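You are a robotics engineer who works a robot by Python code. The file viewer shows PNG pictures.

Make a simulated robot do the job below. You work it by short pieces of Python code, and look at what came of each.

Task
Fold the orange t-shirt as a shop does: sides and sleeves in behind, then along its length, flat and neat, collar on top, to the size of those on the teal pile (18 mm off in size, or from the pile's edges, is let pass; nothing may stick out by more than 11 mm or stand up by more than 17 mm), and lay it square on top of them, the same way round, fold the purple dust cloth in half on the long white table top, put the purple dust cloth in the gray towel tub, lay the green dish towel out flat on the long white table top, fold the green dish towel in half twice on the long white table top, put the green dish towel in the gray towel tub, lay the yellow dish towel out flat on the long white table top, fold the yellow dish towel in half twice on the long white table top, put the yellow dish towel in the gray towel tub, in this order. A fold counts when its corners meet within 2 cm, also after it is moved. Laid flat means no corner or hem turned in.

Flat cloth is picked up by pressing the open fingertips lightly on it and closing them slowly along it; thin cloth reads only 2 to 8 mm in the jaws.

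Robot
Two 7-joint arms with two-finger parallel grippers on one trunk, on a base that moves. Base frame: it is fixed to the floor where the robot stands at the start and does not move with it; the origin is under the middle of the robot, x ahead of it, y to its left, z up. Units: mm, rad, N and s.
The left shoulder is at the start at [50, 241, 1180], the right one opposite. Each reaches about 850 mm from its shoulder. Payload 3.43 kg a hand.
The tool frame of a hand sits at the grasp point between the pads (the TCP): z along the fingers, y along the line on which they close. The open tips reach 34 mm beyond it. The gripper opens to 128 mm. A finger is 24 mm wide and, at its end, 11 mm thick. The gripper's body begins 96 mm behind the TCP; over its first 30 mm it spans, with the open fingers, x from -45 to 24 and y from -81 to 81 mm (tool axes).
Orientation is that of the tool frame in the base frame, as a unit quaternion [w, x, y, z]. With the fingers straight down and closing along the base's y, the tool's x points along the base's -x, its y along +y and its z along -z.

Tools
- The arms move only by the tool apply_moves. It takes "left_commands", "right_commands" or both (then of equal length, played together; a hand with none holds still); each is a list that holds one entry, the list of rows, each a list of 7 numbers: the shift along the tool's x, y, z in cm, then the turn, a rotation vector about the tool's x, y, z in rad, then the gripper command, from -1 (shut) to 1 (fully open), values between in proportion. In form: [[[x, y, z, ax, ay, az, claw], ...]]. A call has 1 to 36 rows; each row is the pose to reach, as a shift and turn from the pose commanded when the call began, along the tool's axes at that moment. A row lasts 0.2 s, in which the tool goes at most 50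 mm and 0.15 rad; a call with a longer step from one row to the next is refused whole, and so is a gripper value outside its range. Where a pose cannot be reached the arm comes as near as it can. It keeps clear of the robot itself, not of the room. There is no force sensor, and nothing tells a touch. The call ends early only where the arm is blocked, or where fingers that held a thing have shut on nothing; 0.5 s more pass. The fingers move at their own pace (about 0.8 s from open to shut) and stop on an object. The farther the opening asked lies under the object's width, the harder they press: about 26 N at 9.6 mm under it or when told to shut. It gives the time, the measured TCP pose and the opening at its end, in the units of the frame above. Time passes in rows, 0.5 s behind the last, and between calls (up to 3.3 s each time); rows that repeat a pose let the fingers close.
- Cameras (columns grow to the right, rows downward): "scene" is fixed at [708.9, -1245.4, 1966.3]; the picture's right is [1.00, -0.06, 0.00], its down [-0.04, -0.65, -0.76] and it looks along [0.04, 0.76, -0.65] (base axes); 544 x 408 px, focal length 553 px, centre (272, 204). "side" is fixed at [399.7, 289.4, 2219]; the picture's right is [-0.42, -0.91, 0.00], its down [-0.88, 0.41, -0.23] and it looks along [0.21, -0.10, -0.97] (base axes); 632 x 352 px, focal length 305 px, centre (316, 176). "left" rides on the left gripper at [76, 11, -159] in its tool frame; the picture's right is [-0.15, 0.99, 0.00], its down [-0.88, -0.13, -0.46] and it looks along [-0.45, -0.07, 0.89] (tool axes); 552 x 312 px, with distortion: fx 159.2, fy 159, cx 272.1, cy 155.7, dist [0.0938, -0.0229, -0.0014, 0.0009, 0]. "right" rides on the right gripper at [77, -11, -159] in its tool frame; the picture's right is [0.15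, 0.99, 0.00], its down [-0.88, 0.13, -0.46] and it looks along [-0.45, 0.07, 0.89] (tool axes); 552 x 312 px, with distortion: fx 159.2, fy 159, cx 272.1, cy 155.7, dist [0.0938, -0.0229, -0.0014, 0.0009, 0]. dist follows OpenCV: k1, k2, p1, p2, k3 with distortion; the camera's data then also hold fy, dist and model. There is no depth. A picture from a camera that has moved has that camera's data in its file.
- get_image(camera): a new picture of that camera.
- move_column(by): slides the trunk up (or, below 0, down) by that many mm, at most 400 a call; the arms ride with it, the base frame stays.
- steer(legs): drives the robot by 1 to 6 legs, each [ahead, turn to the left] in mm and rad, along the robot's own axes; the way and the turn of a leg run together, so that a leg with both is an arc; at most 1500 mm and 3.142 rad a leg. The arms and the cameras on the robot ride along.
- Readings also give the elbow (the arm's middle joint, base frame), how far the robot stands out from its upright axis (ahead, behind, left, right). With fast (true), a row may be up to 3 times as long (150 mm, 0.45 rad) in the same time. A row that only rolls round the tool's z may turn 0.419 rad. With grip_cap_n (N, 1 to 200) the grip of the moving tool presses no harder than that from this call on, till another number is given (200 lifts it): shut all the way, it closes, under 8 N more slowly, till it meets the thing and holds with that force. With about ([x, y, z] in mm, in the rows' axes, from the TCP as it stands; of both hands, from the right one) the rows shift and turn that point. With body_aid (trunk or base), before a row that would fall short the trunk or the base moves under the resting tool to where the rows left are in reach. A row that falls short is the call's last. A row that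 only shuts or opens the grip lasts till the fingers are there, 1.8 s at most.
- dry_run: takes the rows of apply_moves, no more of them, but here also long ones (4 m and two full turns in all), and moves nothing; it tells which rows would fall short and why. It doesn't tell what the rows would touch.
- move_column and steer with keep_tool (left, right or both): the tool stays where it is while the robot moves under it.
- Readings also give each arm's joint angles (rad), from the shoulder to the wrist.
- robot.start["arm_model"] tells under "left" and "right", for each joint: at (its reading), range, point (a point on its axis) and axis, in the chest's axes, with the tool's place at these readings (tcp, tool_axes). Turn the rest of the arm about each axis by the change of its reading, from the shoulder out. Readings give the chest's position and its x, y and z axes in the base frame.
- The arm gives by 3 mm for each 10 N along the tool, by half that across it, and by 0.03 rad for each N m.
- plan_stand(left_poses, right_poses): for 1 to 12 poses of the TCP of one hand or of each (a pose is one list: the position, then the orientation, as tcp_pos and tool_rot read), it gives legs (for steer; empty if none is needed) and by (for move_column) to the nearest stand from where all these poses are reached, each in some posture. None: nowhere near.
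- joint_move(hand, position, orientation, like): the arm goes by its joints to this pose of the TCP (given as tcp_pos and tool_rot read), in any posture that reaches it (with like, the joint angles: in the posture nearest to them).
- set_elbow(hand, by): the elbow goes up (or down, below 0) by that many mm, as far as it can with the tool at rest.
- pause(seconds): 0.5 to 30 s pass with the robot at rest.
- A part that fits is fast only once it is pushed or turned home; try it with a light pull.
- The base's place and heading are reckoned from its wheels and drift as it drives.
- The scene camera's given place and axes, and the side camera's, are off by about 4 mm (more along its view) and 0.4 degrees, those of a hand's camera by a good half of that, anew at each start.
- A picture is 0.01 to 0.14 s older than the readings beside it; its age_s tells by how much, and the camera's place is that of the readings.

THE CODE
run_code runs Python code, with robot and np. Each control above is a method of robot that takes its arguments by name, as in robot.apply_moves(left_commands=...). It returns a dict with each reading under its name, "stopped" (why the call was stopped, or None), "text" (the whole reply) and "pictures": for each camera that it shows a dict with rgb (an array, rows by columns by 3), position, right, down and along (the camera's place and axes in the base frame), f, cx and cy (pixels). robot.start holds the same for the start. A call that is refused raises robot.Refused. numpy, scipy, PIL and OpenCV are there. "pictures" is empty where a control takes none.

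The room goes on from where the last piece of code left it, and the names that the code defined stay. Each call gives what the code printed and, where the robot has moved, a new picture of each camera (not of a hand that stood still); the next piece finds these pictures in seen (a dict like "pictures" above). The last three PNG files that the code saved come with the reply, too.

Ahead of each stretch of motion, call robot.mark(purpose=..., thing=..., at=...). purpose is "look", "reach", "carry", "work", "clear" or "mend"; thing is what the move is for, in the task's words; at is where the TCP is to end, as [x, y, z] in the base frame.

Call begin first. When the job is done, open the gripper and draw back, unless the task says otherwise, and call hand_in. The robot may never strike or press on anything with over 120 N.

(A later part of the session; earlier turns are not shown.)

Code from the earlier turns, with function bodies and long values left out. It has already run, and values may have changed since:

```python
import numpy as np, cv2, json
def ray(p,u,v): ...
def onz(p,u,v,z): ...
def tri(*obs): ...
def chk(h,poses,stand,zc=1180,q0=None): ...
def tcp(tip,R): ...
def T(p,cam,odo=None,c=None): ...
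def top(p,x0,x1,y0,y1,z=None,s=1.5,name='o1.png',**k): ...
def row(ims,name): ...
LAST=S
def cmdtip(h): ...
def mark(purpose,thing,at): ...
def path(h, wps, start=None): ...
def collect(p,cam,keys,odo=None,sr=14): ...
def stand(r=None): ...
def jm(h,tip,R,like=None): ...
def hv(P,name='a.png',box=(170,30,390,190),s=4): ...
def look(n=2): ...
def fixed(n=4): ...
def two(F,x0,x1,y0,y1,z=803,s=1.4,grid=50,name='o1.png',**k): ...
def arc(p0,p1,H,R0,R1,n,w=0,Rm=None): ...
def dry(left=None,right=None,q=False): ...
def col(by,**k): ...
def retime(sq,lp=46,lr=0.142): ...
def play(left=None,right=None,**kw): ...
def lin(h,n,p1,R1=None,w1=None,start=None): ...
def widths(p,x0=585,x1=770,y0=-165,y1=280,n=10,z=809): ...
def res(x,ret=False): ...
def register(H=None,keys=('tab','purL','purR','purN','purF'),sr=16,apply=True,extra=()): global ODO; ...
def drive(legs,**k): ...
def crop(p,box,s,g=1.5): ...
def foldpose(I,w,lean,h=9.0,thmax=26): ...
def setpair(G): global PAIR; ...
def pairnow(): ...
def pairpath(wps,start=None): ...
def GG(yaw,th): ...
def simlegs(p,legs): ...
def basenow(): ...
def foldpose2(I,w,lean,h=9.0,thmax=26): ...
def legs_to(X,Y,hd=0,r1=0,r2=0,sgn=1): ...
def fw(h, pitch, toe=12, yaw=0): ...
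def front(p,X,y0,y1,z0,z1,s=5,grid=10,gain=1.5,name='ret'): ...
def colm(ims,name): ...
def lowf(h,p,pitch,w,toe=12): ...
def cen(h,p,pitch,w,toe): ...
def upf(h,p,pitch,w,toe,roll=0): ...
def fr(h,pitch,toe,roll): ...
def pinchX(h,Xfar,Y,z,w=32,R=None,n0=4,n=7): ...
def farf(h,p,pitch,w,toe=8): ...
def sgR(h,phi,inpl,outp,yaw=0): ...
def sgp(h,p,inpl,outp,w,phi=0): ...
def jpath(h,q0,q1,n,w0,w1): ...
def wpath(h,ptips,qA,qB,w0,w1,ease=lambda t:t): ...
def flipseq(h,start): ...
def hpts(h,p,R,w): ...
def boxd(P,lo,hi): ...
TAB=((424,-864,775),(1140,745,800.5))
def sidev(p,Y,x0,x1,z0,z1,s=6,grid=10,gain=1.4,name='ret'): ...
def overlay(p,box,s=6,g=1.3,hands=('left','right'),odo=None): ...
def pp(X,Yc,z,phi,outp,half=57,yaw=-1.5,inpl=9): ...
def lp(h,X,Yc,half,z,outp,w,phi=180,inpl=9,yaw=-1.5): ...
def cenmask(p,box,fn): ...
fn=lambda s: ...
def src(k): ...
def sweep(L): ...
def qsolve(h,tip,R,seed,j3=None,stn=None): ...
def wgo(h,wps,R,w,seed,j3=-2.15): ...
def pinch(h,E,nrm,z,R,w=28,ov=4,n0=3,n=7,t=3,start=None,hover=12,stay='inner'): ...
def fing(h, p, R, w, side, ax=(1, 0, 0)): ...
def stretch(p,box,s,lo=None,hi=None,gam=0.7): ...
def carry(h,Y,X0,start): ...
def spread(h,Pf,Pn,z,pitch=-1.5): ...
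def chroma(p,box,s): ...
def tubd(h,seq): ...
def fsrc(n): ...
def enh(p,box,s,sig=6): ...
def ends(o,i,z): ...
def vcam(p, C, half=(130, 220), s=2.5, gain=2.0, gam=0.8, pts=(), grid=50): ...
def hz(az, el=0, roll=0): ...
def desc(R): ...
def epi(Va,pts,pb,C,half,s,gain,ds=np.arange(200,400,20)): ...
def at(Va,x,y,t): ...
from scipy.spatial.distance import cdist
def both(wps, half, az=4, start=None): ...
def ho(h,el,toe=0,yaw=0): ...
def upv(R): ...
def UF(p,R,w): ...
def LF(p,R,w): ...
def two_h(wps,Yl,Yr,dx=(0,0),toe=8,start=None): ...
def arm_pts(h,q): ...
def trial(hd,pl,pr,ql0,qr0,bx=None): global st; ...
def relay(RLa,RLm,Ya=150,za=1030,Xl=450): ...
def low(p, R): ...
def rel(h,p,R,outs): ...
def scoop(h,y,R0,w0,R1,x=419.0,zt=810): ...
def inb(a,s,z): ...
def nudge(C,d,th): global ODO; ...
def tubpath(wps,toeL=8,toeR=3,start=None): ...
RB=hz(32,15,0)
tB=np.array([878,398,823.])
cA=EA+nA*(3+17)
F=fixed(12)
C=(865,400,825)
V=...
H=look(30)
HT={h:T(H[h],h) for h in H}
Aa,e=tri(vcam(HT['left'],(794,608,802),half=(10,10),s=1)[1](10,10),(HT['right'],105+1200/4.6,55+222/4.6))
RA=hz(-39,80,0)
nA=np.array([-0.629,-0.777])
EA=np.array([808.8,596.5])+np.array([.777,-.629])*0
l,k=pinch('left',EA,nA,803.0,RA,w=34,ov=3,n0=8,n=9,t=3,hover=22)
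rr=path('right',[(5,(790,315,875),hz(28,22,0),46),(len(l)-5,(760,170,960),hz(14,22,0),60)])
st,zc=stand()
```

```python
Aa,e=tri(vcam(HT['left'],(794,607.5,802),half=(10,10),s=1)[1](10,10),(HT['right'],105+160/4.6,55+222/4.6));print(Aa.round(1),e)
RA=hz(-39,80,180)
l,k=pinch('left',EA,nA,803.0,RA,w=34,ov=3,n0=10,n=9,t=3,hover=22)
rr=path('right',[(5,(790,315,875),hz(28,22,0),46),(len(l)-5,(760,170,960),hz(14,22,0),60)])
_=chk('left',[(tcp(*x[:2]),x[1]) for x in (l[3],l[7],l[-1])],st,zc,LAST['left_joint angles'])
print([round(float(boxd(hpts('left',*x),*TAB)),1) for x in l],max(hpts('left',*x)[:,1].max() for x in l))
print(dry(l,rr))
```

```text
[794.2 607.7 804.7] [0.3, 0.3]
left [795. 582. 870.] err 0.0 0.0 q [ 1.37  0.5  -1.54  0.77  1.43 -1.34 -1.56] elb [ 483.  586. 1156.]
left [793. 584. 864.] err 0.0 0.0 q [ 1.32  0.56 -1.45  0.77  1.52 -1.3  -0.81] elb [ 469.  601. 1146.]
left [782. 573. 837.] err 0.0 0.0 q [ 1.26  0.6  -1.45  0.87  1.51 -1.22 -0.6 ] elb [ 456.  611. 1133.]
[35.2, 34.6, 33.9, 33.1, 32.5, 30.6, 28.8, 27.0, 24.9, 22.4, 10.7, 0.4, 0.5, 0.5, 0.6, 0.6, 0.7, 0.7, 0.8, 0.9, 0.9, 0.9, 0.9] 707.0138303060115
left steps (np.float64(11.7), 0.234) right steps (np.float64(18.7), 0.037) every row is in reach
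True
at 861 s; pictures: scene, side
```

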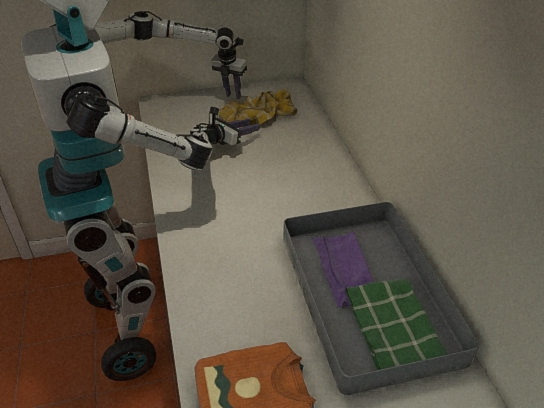

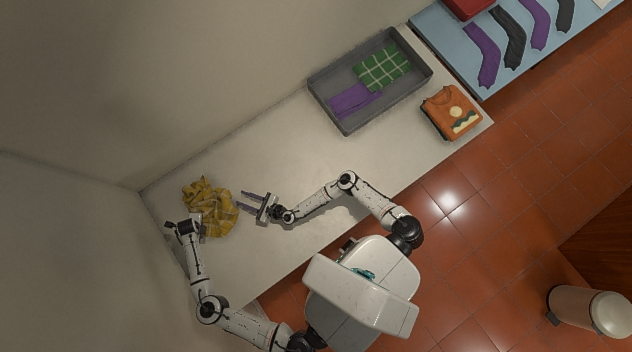

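```python
EA=np.array([808.8,595.7])
l,k=pinch('left',EA,nA,803.0,RA,w=34,ov=3,n0=10,n=9,t=3,hover=22)
print(min(round(cdist(hpts('left',*a),hpts('right',*cmdtip('right'),40)).min()) for a in l))
mark('reach','yellow dish towel corner',tcp(*l[-1][:2]))
play(l[:k],None,show=False);play(l[k:],None)
H=look(10);HT={h:T(H[h],h) for h in H};F=fixed(10)
row([stretch(H['left'],(220,85,330,190),8,3,90),stretch(H['right'],(110,60,200,140),10,8,120)],'a.png')
```

```text
144
t 867.0 stopped None | base [220. 173.] 9.1 chest z 1212.4
  left tip [786.8 567.8 804.5] err [ 0.3 -0.4  1. ] w 2.4 q [ 1.26  0.6  -1.46  0.87  1.51 -1.22 -0.59] elb [ 456.  611. 1134.]
  right tip [830.6 361.  839.1] err [ 0.4 -0.3  0.1] w 40.4 q [ 0.99  0.14 -1.79  1.27 -0.51 -0.86 -1.24] elb [ 564.  -45. 1040.]
at 867 s; pictures: scene, left, side, a.png
```

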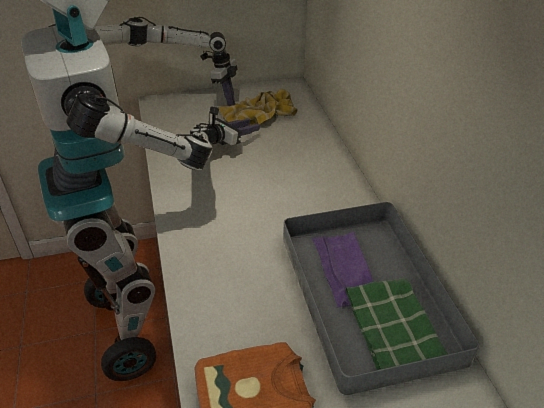

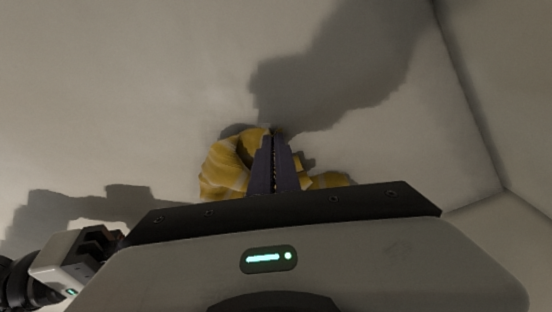

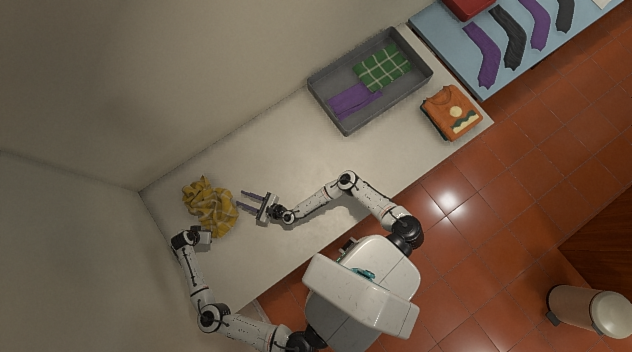

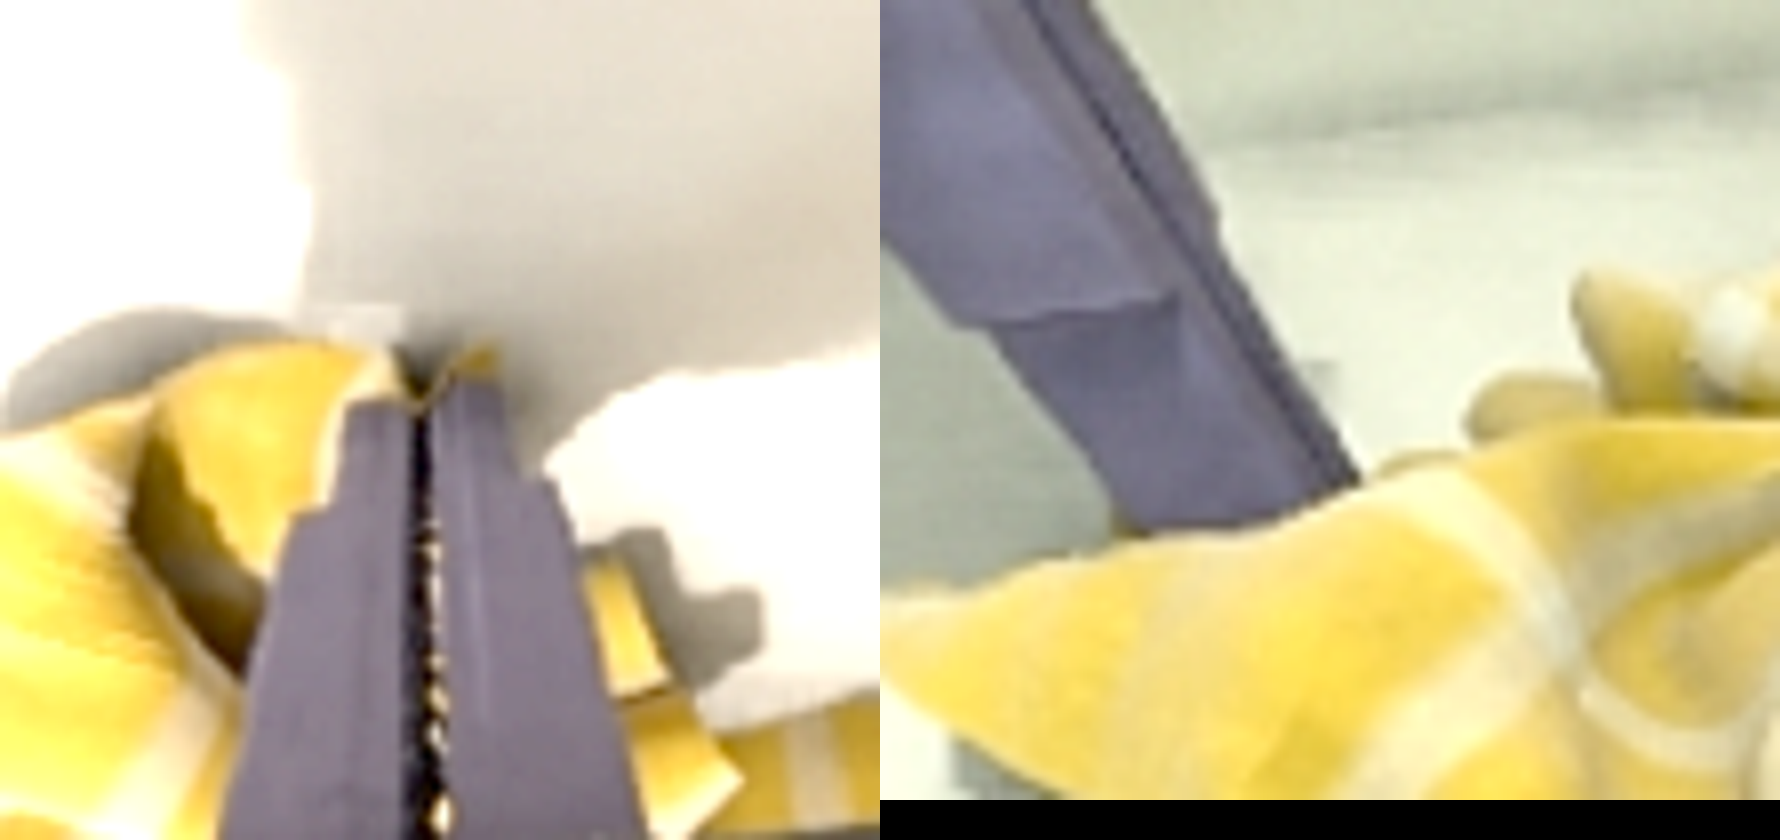

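```python
b=basenow();hd=np.degrees(b[2])
Rh=hz(hd-22,20,-90)
l=path('left',[(5,(795,545,960),hz(-30,68,-160),0),(7,(825,440,1230),hz(-18,42,-120),0),(7,inb(640,60,1455),Rh,0)])
rr=path('right',[(4,(785,315,870),hz(28,18,0),46),(8,(735,150,945),hz(26,12,0),60),(7,inb(480,-110,960),hz(hd+22,8,0),66)])
st,zc=stand()
_=chk('left',[(tcp(*x[:2]),x[1]) for x in l[2::4]],st,zc,LAST['left_joint angles'])
_=chk('right',[(tcp(*x[:2]),x[1]) for x in rr[2::4]],st,zc,LAST['right_joint angles'])
print(max(hpts('left',*x)[:,1].max() for x in l),[desc(x[1]).tolist() for x in l[::3]])
print(dry(l,rr))
```

```text
left [783. 563. 913.] err 0.0 0.0 q [ 1.35  0.74 -1.42  1.13  1.52 -1.25 -0.56] elb [ 433.  644. 1163.]
left [ 787.  529. 1064.] err 0.0 0.0 q [ 1.54  0.87 -1.33  1.44  1.52 -1.29 -0.58] elb [ 407.  669. 1211.]
left [ 799.  463. 1218.] err 0.0 0.0 q [ 1.74  0.82 -1.24  1.58  1.46 -1.28 -0.66] elb [ 415.  660. 1256.]
left [ 806.  390. 1370.] err 0.0 0.0 q [ 1.96  0.63 -1.2   1.52  1.32 -1.28 -0.79] elb [ 440.  617. 1317.]
left [ 811.  340. 1467.] err 0.0 0.0 q [ 2.09  0.47 -1.19  1.38  1.24 -1.23 -0.95] elb [ 451.  575. 1359.]
right [768. 315. 870.] err 0.0 0.0 q [ 1.01  0.24 -1.78  1.55 -0.4  -1.05 -1.37] elb [ 567.  -77. 1045.]
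right [733. 233. 910.] err 0.0 0.0 q [ 1.02  0.51 -1.81  1.93 -0.45 -1.2  -1.39] elb [ 561. -157. 1062.]
right [710. 143. 948.] err 0.0 0.0 q [ 1.04  0.82 -1.85  2.22 -0.58 -1.21 -1.36] elb [ 528. -244. 1093.]
right [692. 127. 960.] err 0.0 0.0 q [ 1.02  0.92 -1.89  2.29 -0.71 -1.17 -1.32] elb [ 512. -267. 1101.]
right [682. 123. 965.] err 0.0 0.0 q [ 1.01  0.96 -1.91  2.3  -0.8  -1.13 -1.28] elb [ 502. -278. 1105.]
691.5196528673586 [[-37.5, 79.3, -177.8], [-30.6, 71.2, -163.5], [-22.5, 62.0, -145.9], [-17.9, 49.9, -128.5], [-16.0, 38.5, -114.2], [-12.9, 26.4, -97.6], [-12.9, 20.0, -90.0]]
left steps (np.float64(45.3), 0.116) right steps (np.float64(29.8), 0.029) every row is in reach
True
at 867 s; pictures: scene, side
```

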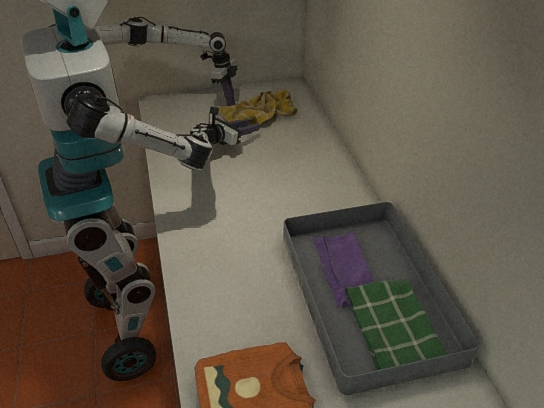

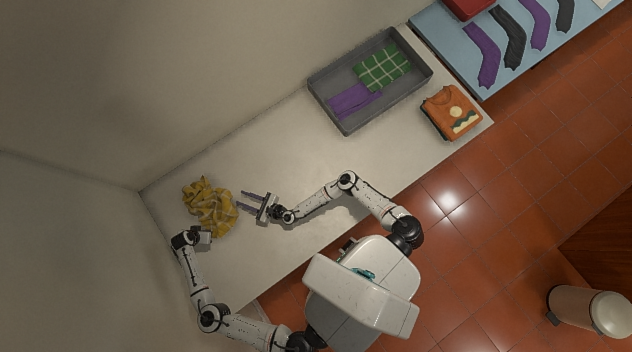

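```python
l=path('left',[(5,(808,520,950),hz(-28,66,-158),0),(7,(842,415,1225),hz(-16,42,-120),0),(7,inb(640,60,1455),Rh,0)])
_=chk('left',[(tcp(*x[:2]),x[1]) for x in l[4:12:3]],st,zc,LAST['left_joint angles'])
assert dry(l,rr)
mark('work','yellow dish towel',tcp(*l[-1][:2]))
play(l,rr,show=False)
drive([[0,-b[2]-0.008]])
H=look(6);HT={h:T(H[h],h) for h in H};F=fixed(8)
C=(850,225,1130)
V={k:vcam(p,C,half=(170,340),s=1.35,gain=g) for k,p,g in(('scene',F['scene'],2.3),('right',HT['right'],2.4),('side',F['side'],2.0),('left',HT['left'],2.4))}
row([V[k][0] for k in V],'a.png')
```

```text
left [796. 526. 981.] err 0.0 0.0 q [ 1.42  0.8  -1.38  1.32  1.51 -1.21 -0.53] elb [ 423.  655. 1182.]
left [ 808.  483. 1093.] err 0.0 0.0 q [ 1.58  0.8  -1.34  1.49  1.44 -1.25 -0.51] elb [ 425.  655. 1219.]
left [ 818.  436. 1212.] err 0.0 0.0 q [ 1.74  0.73 -1.28  1.54  1.39 -1.26 -0.58] elb [ 436.  642. 1259.]
left steps (np.float64(44.2), 0.119) right steps (np.float64(29.8), 0.029) every row is in reach
t 873.4 stopped None | base [214. 168.] -0.3 chest z 1212.2
  left tip [ 860.9  227.5 1455.3] err [0. 0. 0.] w 2.5 q [ 2.08  0.46 -1.17  1.38  1.23 -1.24 -0.95] elb [ 516.  530. 1357.]
  right tip [700.4  58.1 960. ] err [0. 0. 0.] w 66.3 q [ 1.02  0.97 -1.91  2.31 -0.8  -1.13 -1.28] elb [ 426. -319. 1106.]
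at 882 s; pictures: scene, right, left, side, a.png
```

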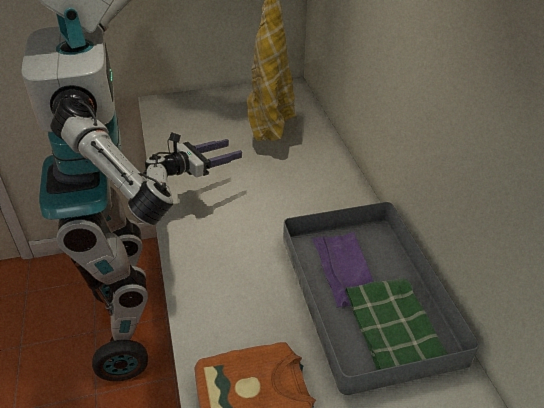

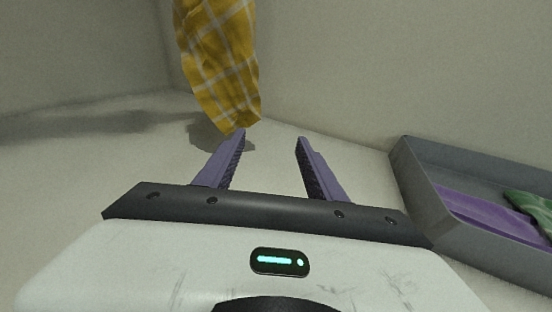

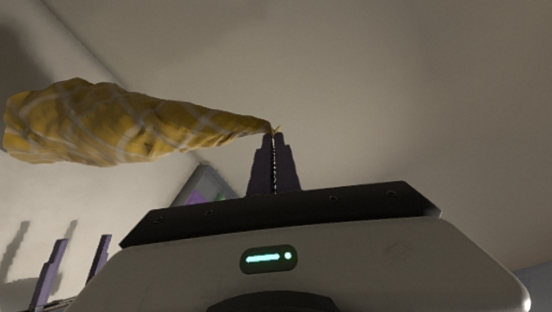

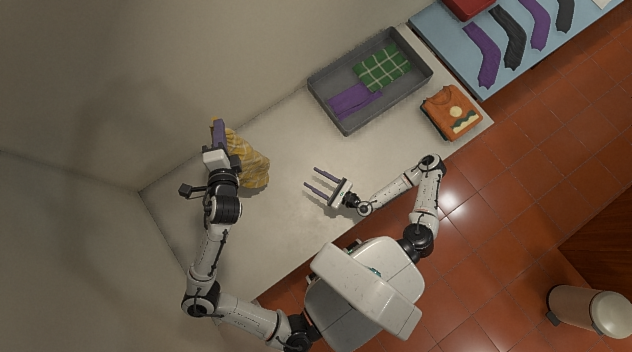

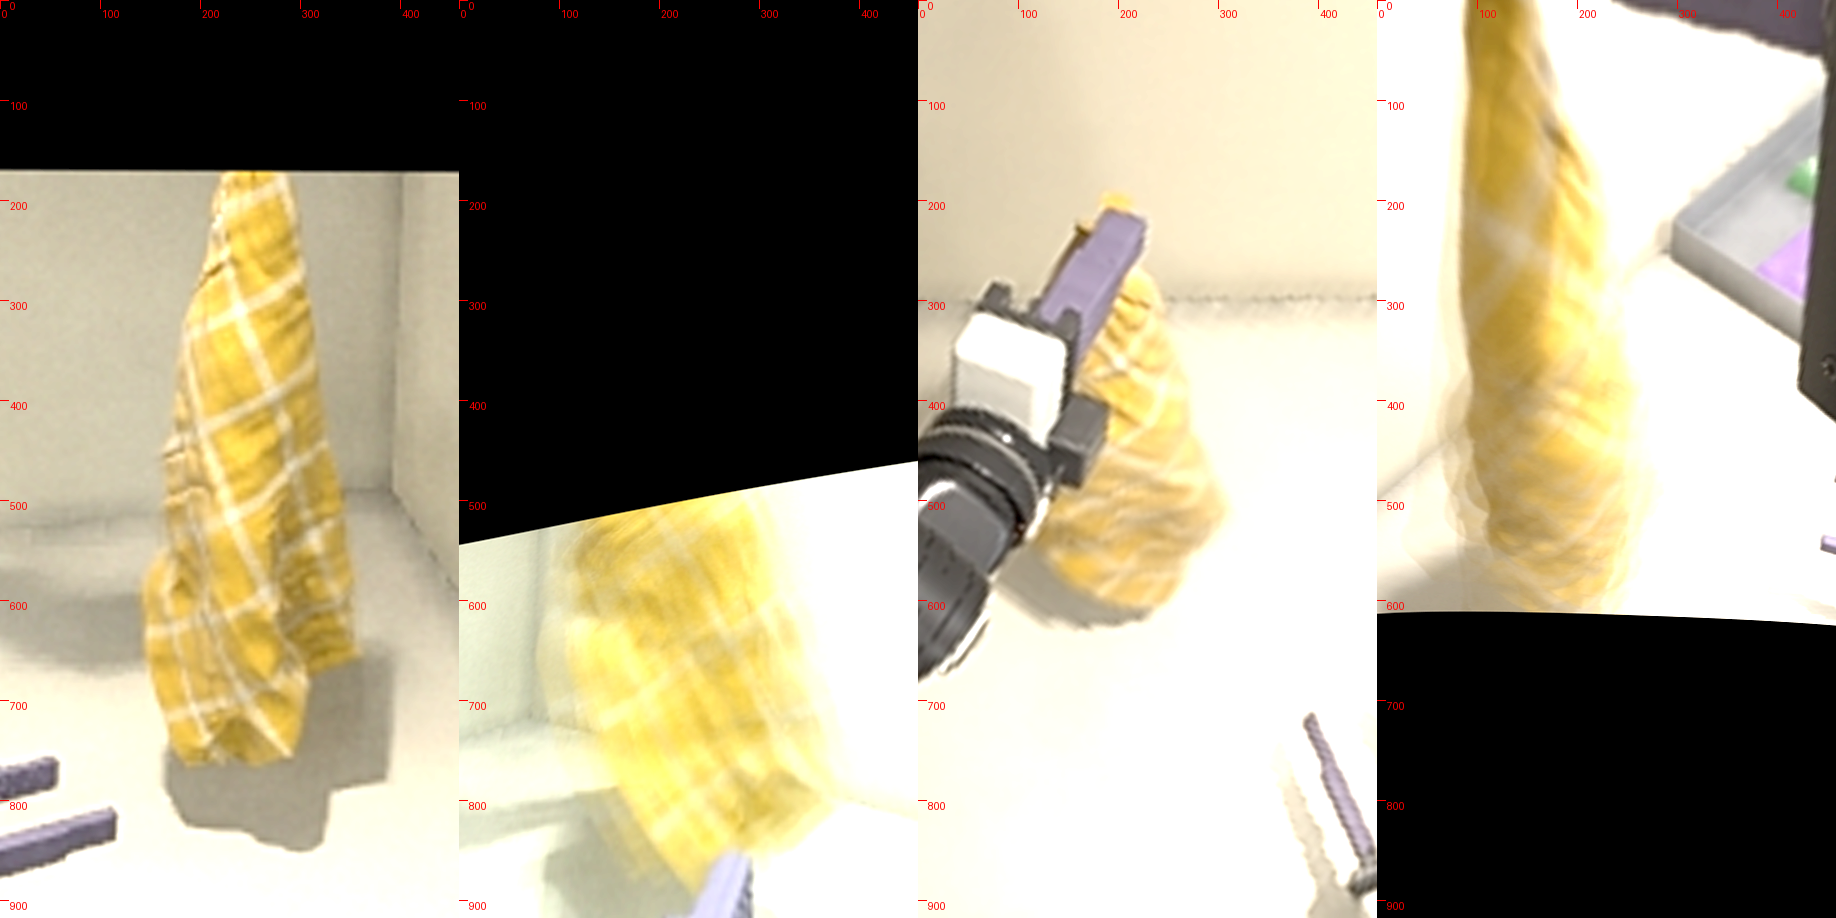

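```python
H=look(8);HT={h:T(H[h],h) for h in H};F=fixed(10);print([H[h].get('sd') for h in H])
C=(860,225,1000)
V={k:vcam(p,C,half=(130,190),s=2.4,gain=g) for k,p,g in(('scene',F['scene'],2.3),('right',HT['right'],1.9),('side',F['side'],1.7))}
row([V[k][0] for k in V],'a.png')
row([stretch(H['left'],(0,60,300,190),5.5,3,110).rotate(90,expand=True).resize((560,1290)),stretch(F['scene'],(235,0,310,165),7.8,10,130)],'b.png')
```

```text
[np.float64(5.245068468427406), np.float64(3.932988935119698)]
at 882 s; pictures: a.png, b.png
```

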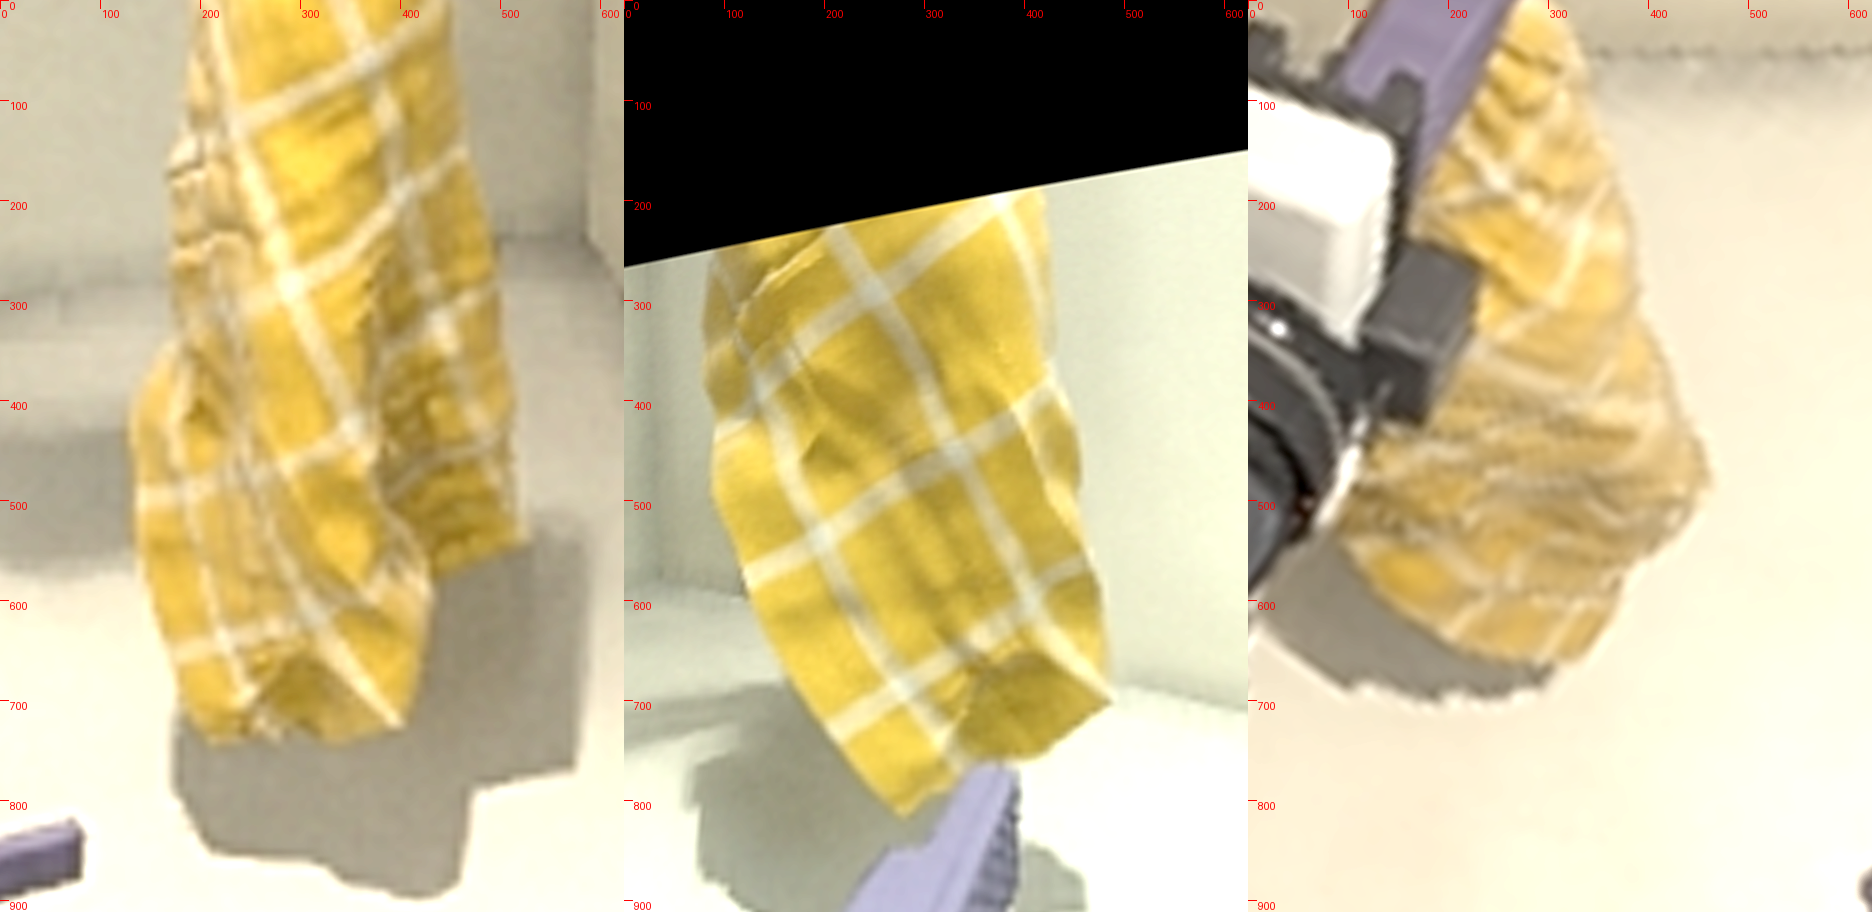

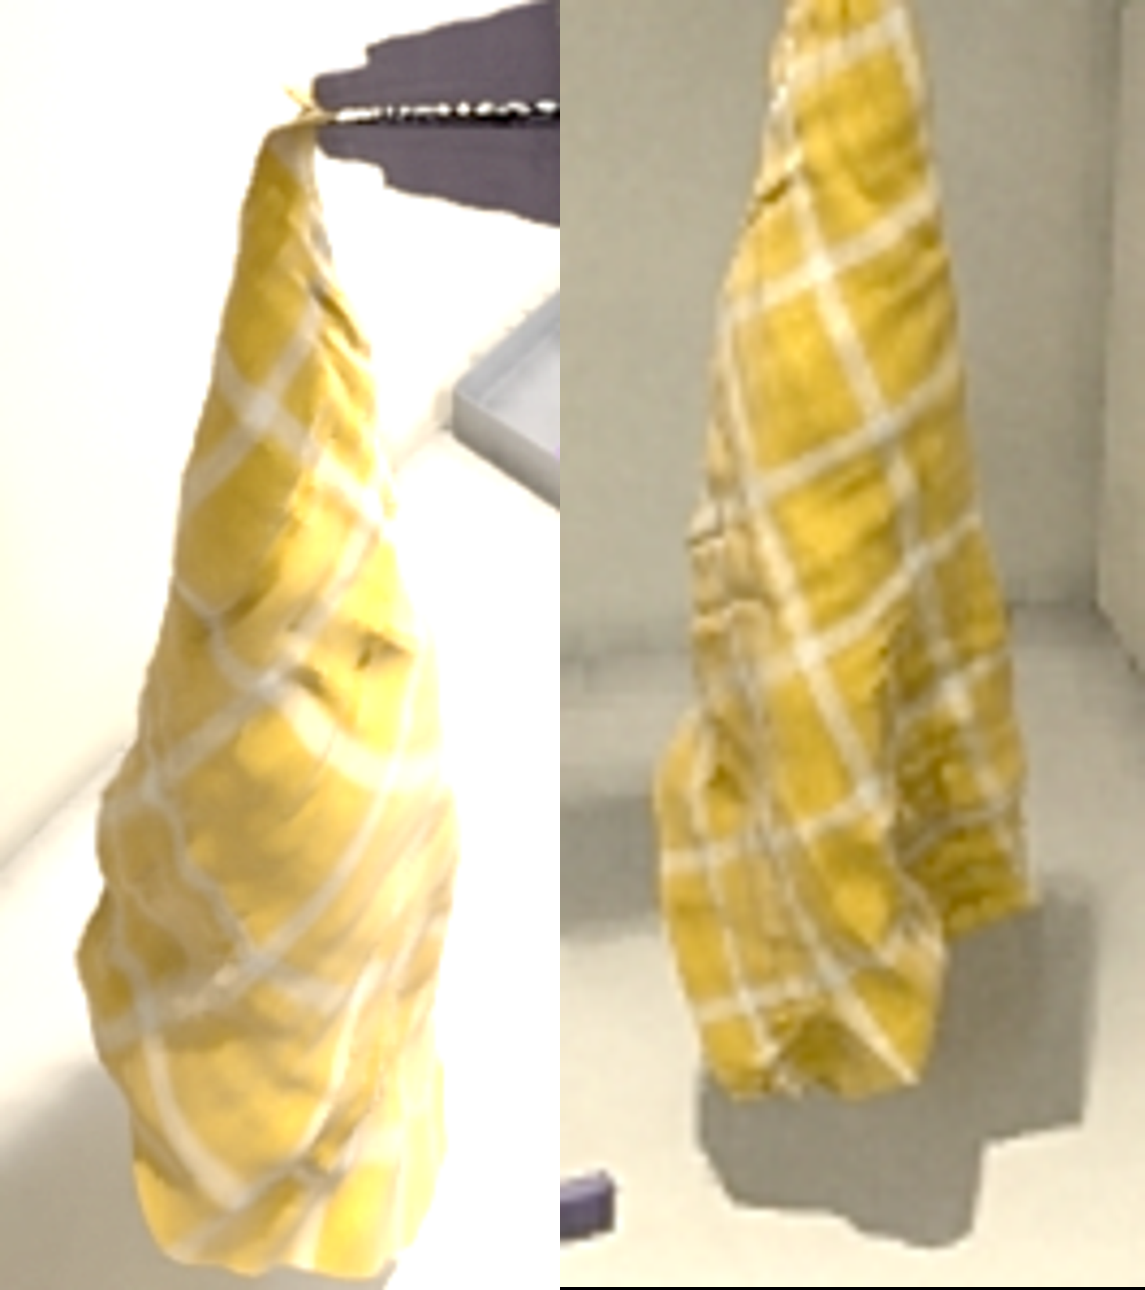

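```python
S_,R_,D_=[V[k][1] for k in('scene','right','side')]
P={}
for nm,o in dict(C=(S_(215,742),R_(280,818)),l1=(S_(178,660),R_(208,735)),l2=(S_(137,500),R_(122,582)),x11=(S_(235,648),R_(288,690)),x21=(S_(192,495),R_(200,538)),x12=(S_(312,618),R_(410,605)),s1=(S_(262,735),R_(335,772)),s2=(S_(400,725),R_(488,702))).items():
    P[nm],e=tri(*o);print(nm,P[nm].round(),e,round(np.linalg.norm(P[nm]-cmdtip('left')[0])))
u=P['l2']-P['C'];v=P['s1']-P['C'];print(u/np.linalg.norm(u),v/np.linalg.norm(v),np.degrees(np.arctan2(v[1],v[0])))
w_=P['x21']-P['l2'];print(w_,np.degrees(np.arctan2(w_[1],w_[0])))
o,d=ray(*S_(530,542))
for t in range(1850,2050,30): p=o+d*t;print(t,p.round(),round(np.linalg.norm(p-cmdtip('left')[0])))
print(onz(*S_(575,770),800.5).round(),onz(*S_(215,855),800.5).round(),onz(*S_(440,895),800.5).round())
```

```text
C [813. 210. 868.] [4.1, 4.1] 589
l1 [804. 238. 897.] [1.9, 1.9] 561
l2 [796. 275. 955.] [2.7, 2.7] 506
x11 [824. 213. 915.] [2.4, 2.4] 542
x21 [814. 249. 972.] [1.5, 1.5] 486
x12 [847. 173. 951.] [3.0, 3.0] 508
s1 [831. 195. 882.] [1.7, 1.7] 575
s2 [880. 153. 905.] [3.1, 3.1] 556
[-0.158  0.59   0.792] [ 0.645 -0.569  0.511] -41.418547472600224
[ 17.953 -26.612  16.936] -55.99583398551553
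1850 [932. 148. 994.] 474
1880 [940. 172. 978.] 487
1910 [947. 196. 962.] 502
1940 [955. 221. 946.] 518
1970 [962. 245. 931.] 535
2000 [970. 269. 915.] 553
2030 [977. 294. 899.] 572
[989. 254. 800.] [817. 229. 800.] [905. 177. 800.]
at 882 s; pictures: none, as the robot has not moved
```

```python
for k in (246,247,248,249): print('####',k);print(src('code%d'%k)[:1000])
st,zc=stand()
for dY,dZ,az,el in((-90,60,-38,-12),(-120,70,-40,-15),(-90,60,-32,-8)):
    Rq=hz(az,el,-15);tg=P['C']+26*v/np.linalg.norm(v)+18*u/np.linalg.norm(u)+[0,dY,dZ]
    rr=path('right',[(10,tg-75*Rq[:,2],Rq,66),(3,tg,Rq,66)]);l=path('left',[(10,cmdtip('left')[0]+[0,dY,dZ],None,0)])
    _=chk('right',[(tcp(*x[:2]),x[1]) for x in (rr[9],rr[-1])],st,zc,LAST['right_joint angles']);print(dry(l,rr,q=True),round(float(boxd(hpts('right',*rr[9]),*TAB))))
```

```text
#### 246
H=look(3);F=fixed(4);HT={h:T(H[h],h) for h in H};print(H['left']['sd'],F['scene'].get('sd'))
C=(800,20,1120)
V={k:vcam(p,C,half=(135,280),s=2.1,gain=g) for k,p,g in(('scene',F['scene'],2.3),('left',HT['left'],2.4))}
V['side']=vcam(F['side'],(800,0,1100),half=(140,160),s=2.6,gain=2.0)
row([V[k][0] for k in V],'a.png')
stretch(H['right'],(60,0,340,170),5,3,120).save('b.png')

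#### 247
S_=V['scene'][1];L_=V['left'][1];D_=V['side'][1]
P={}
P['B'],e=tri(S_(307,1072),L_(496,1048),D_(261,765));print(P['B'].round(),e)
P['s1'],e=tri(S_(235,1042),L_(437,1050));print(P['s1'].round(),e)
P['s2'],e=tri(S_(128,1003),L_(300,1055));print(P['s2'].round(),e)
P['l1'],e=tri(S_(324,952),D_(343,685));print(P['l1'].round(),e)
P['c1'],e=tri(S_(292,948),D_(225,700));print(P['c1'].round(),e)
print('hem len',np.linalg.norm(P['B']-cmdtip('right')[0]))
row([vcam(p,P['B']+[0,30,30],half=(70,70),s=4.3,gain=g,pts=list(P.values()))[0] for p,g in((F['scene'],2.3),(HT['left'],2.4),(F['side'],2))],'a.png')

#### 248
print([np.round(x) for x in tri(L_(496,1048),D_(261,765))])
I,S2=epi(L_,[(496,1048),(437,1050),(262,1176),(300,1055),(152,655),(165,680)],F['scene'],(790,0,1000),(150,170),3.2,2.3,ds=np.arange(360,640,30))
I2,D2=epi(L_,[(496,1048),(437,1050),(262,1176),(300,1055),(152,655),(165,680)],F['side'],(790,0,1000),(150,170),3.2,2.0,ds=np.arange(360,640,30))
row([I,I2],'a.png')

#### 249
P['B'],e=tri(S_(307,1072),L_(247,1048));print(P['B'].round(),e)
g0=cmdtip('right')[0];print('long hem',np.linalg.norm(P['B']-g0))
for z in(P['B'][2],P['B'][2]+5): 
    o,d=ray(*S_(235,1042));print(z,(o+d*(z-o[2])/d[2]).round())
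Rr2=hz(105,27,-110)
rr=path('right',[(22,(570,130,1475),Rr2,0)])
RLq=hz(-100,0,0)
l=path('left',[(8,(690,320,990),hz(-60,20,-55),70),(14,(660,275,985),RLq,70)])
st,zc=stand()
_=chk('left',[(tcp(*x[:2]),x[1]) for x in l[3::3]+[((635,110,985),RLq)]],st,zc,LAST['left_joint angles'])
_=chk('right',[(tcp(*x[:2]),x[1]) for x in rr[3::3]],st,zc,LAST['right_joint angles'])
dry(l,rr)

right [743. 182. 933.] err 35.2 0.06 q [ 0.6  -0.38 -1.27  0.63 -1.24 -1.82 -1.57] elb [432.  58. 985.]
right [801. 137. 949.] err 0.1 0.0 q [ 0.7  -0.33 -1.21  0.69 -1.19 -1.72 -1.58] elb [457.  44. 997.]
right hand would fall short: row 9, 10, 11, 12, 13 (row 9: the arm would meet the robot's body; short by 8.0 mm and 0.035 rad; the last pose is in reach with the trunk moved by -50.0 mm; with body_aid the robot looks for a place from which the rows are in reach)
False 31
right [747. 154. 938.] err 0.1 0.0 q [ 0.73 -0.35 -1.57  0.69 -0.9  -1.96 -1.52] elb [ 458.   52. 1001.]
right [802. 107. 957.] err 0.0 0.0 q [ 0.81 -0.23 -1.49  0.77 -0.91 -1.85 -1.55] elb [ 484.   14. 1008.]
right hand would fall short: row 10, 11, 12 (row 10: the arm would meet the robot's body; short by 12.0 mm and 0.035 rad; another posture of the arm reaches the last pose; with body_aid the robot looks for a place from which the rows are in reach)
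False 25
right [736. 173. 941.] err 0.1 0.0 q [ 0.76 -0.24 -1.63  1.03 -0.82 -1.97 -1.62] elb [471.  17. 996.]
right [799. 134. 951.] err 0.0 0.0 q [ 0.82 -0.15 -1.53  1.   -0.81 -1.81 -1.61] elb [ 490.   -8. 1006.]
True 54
at 882 s; pictures: scene, side
```

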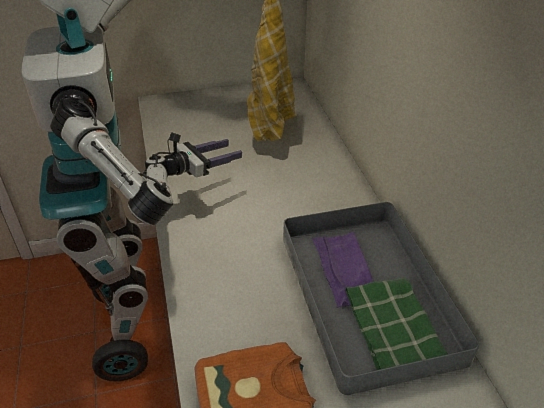

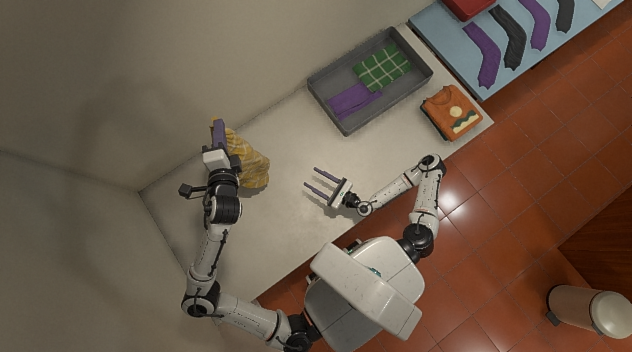

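```python
dY,dZ=-100,60
Rq=hz(-31,-8,-15);u/=np.linalg.norm(u);v/=np.linalg.norm(v);tg=P['C']+26*v+18*u+[0,dY,dZ]
rr=path('right',[(6,(715,110,950),hz(-6,0,-8),66),(6,tg-80*Rq[:,2],Rq,66)]);l=path('left',[(12,cmdtip('left')[0]+[0,dY,dZ],None,0)])
assert dry(l,rr+path('right',[(3,tg,Rq,66)],start=rr[-1]))
mark('reach','yellow dish towel corner',tcp(tg,Rq))
play(l,rr)
H=look(2)
```

```text
left steps (np.float64(14.4), 0.0) right steps (np.float64(38.5), 0.111) every row is in reach
t 885.0 stopped None | base [214. 168.] -0.4 chest z 1212.6
  left tip [ 860.5  127.5 1515.4] err [-0.4 -0.   0.1] w 2.5 q [ 2.22  0.09 -1.18  0.93  1.22 -1.25 -1.  ] elb [ 512.  418. 1408.]
  right tip [759.1 147.1 944.4] err [-0.3  0.1 -0.4] w 66.3 q [ 0.56 -0.2  -1.36  1.11 -1.18 -1.81 -1.74] elb [430.   6. 960.]
at 887 s; pictures: scene, right, left, side
```

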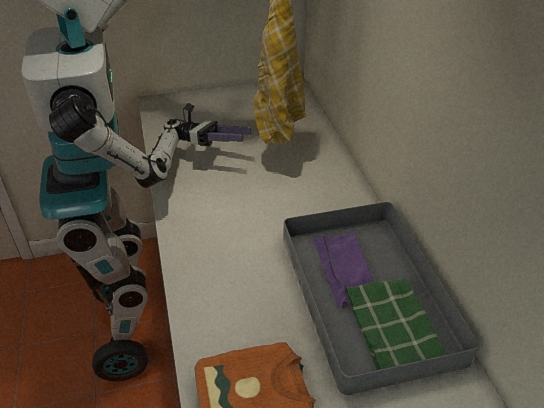

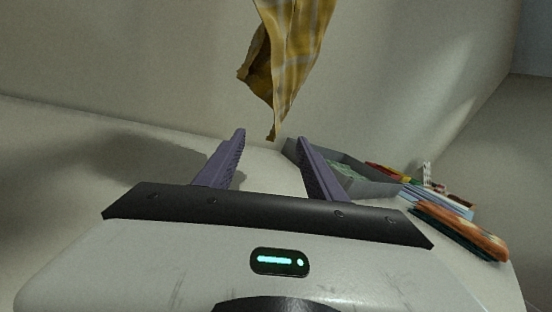

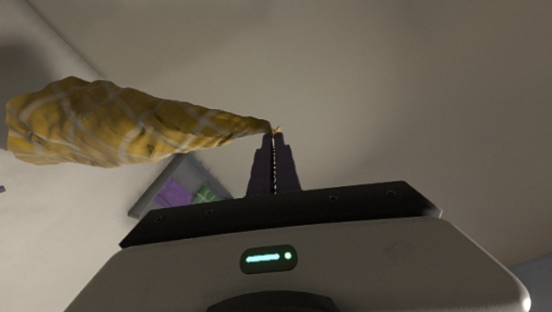

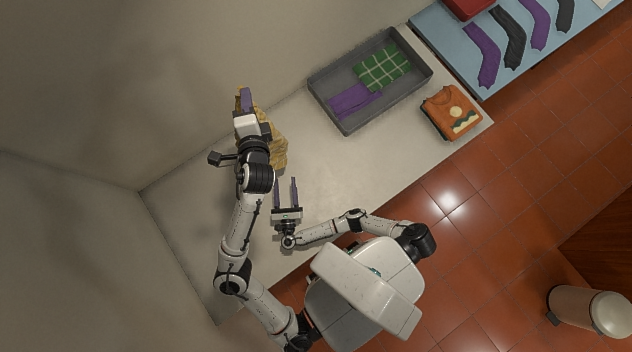

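```python
H=look(8);HT={h:T(H[h],h) for h in H};F=fixed(10);print([H[h].get('sd') for h in H])
C=tg+[0,0,25]
V={k:vcam(p,C,half=(95,100),s=3.3,gain=g) for k,p,g in(('scene',F['scene'],2.3),('right',HT['right'],2.0),('side',F['side'],1.7))}
row([V[k][0] for k in V],'a.png')
```

```text
[np.float64(6.0737881459036975), np.float64(3.5367270687460928)]
at 887 s; pictures: a.png
```

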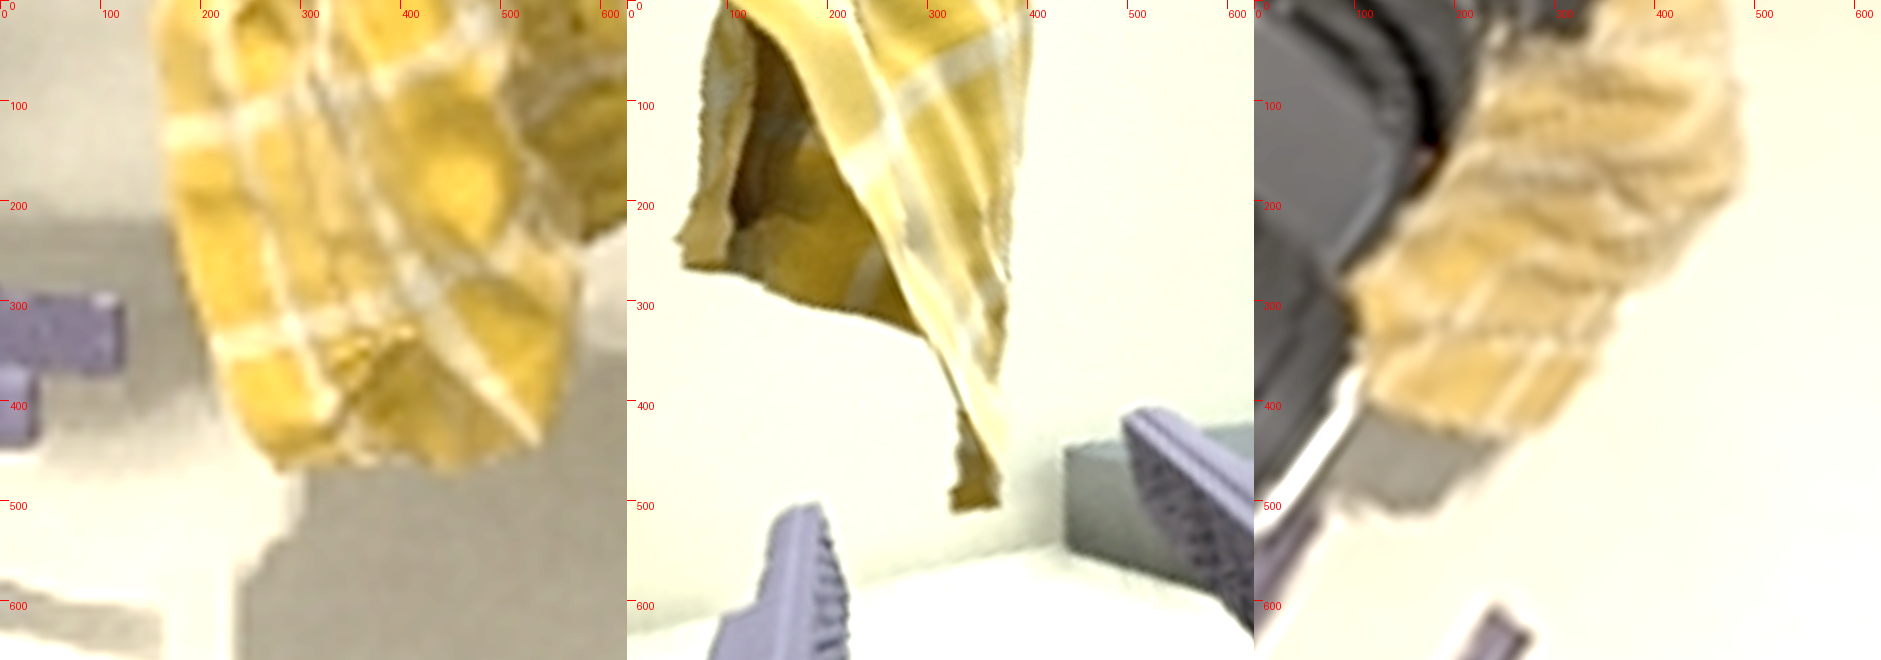

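```python
S_,R_,D_=[V[k][1] for k in('scene','right','side')]
Cn,e=tri(S_(280,470),R_(372,505));l1,e1=tri(S_(215,345),R_(305,345));print(Cn.round(1),e,l1.round(1),e1)
l1b,e1=tri(S_(215,345),R_(285,290));print(l1b.round(1),e1)
l2,e2=tri(S_(160,135),R_(215,175));print(l2.round(1),e2)
p0=cmdtip('right')[0]
for q in(Cn,l1,l2): print((Rq.T@(q-p0)).round(1))
```

```text
[813.   98.7 932.4] [4.2, 4.2] [802.1 124.3 973.8] [5.0, 5.0]
[803.5 124.6 982.4] [12.6, 12.6]
[ 792.6  162.3 1020.5] [1.3, 1.3]
[-25.    7.7  68.4]
[21.8  3.2 51.8]
[ 77.4 -10.5  30.9]
at 887 s; pictures: none, as the robot has not moved
```

```python
tg=p0+Rq@np.array([-7,5,86.])
rr=path('right',[(5,tg,Rq,44)]);rr+=lin('right',2,tg,Rq,0,start=rr[-1])+[(tg,Rq,0)]*2
assert dry(None,rr)
play(None,rr)
H=look(6);F=fixed(6);HT={h:T(H[h],h) for h in H}
row([stretch(H['right'],(210,50,340,190),6,3,140),vcam(F['scene'],tg,half=(80,80),s=5,gain=2.6)[0]],'a.png')
```

```text
right steps (np.float64(25.6), 0.0) every row is in reach
t 889.5 stopped None | base [214. 168.] -0.4 chest z 1212.6
  left tip [ 860.7  127.6 1515.2] err [-0.2  0.  -0.1] w 2.5 q [ 2.22  0.09 -1.18  0.93  1.22 -1.25 -1.  ] elb [ 512.  418. 1407.]
  right tip [829.4  97.1 951.5] err [-0.3 -0.   0.1] w 1.9 q [ 0.65 -0.11 -1.26  1.08 -1.11 -1.66 -1.7 ] elb [458. -22. 973.]
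at 891 s; pictures: scene, right, side, a.png
```

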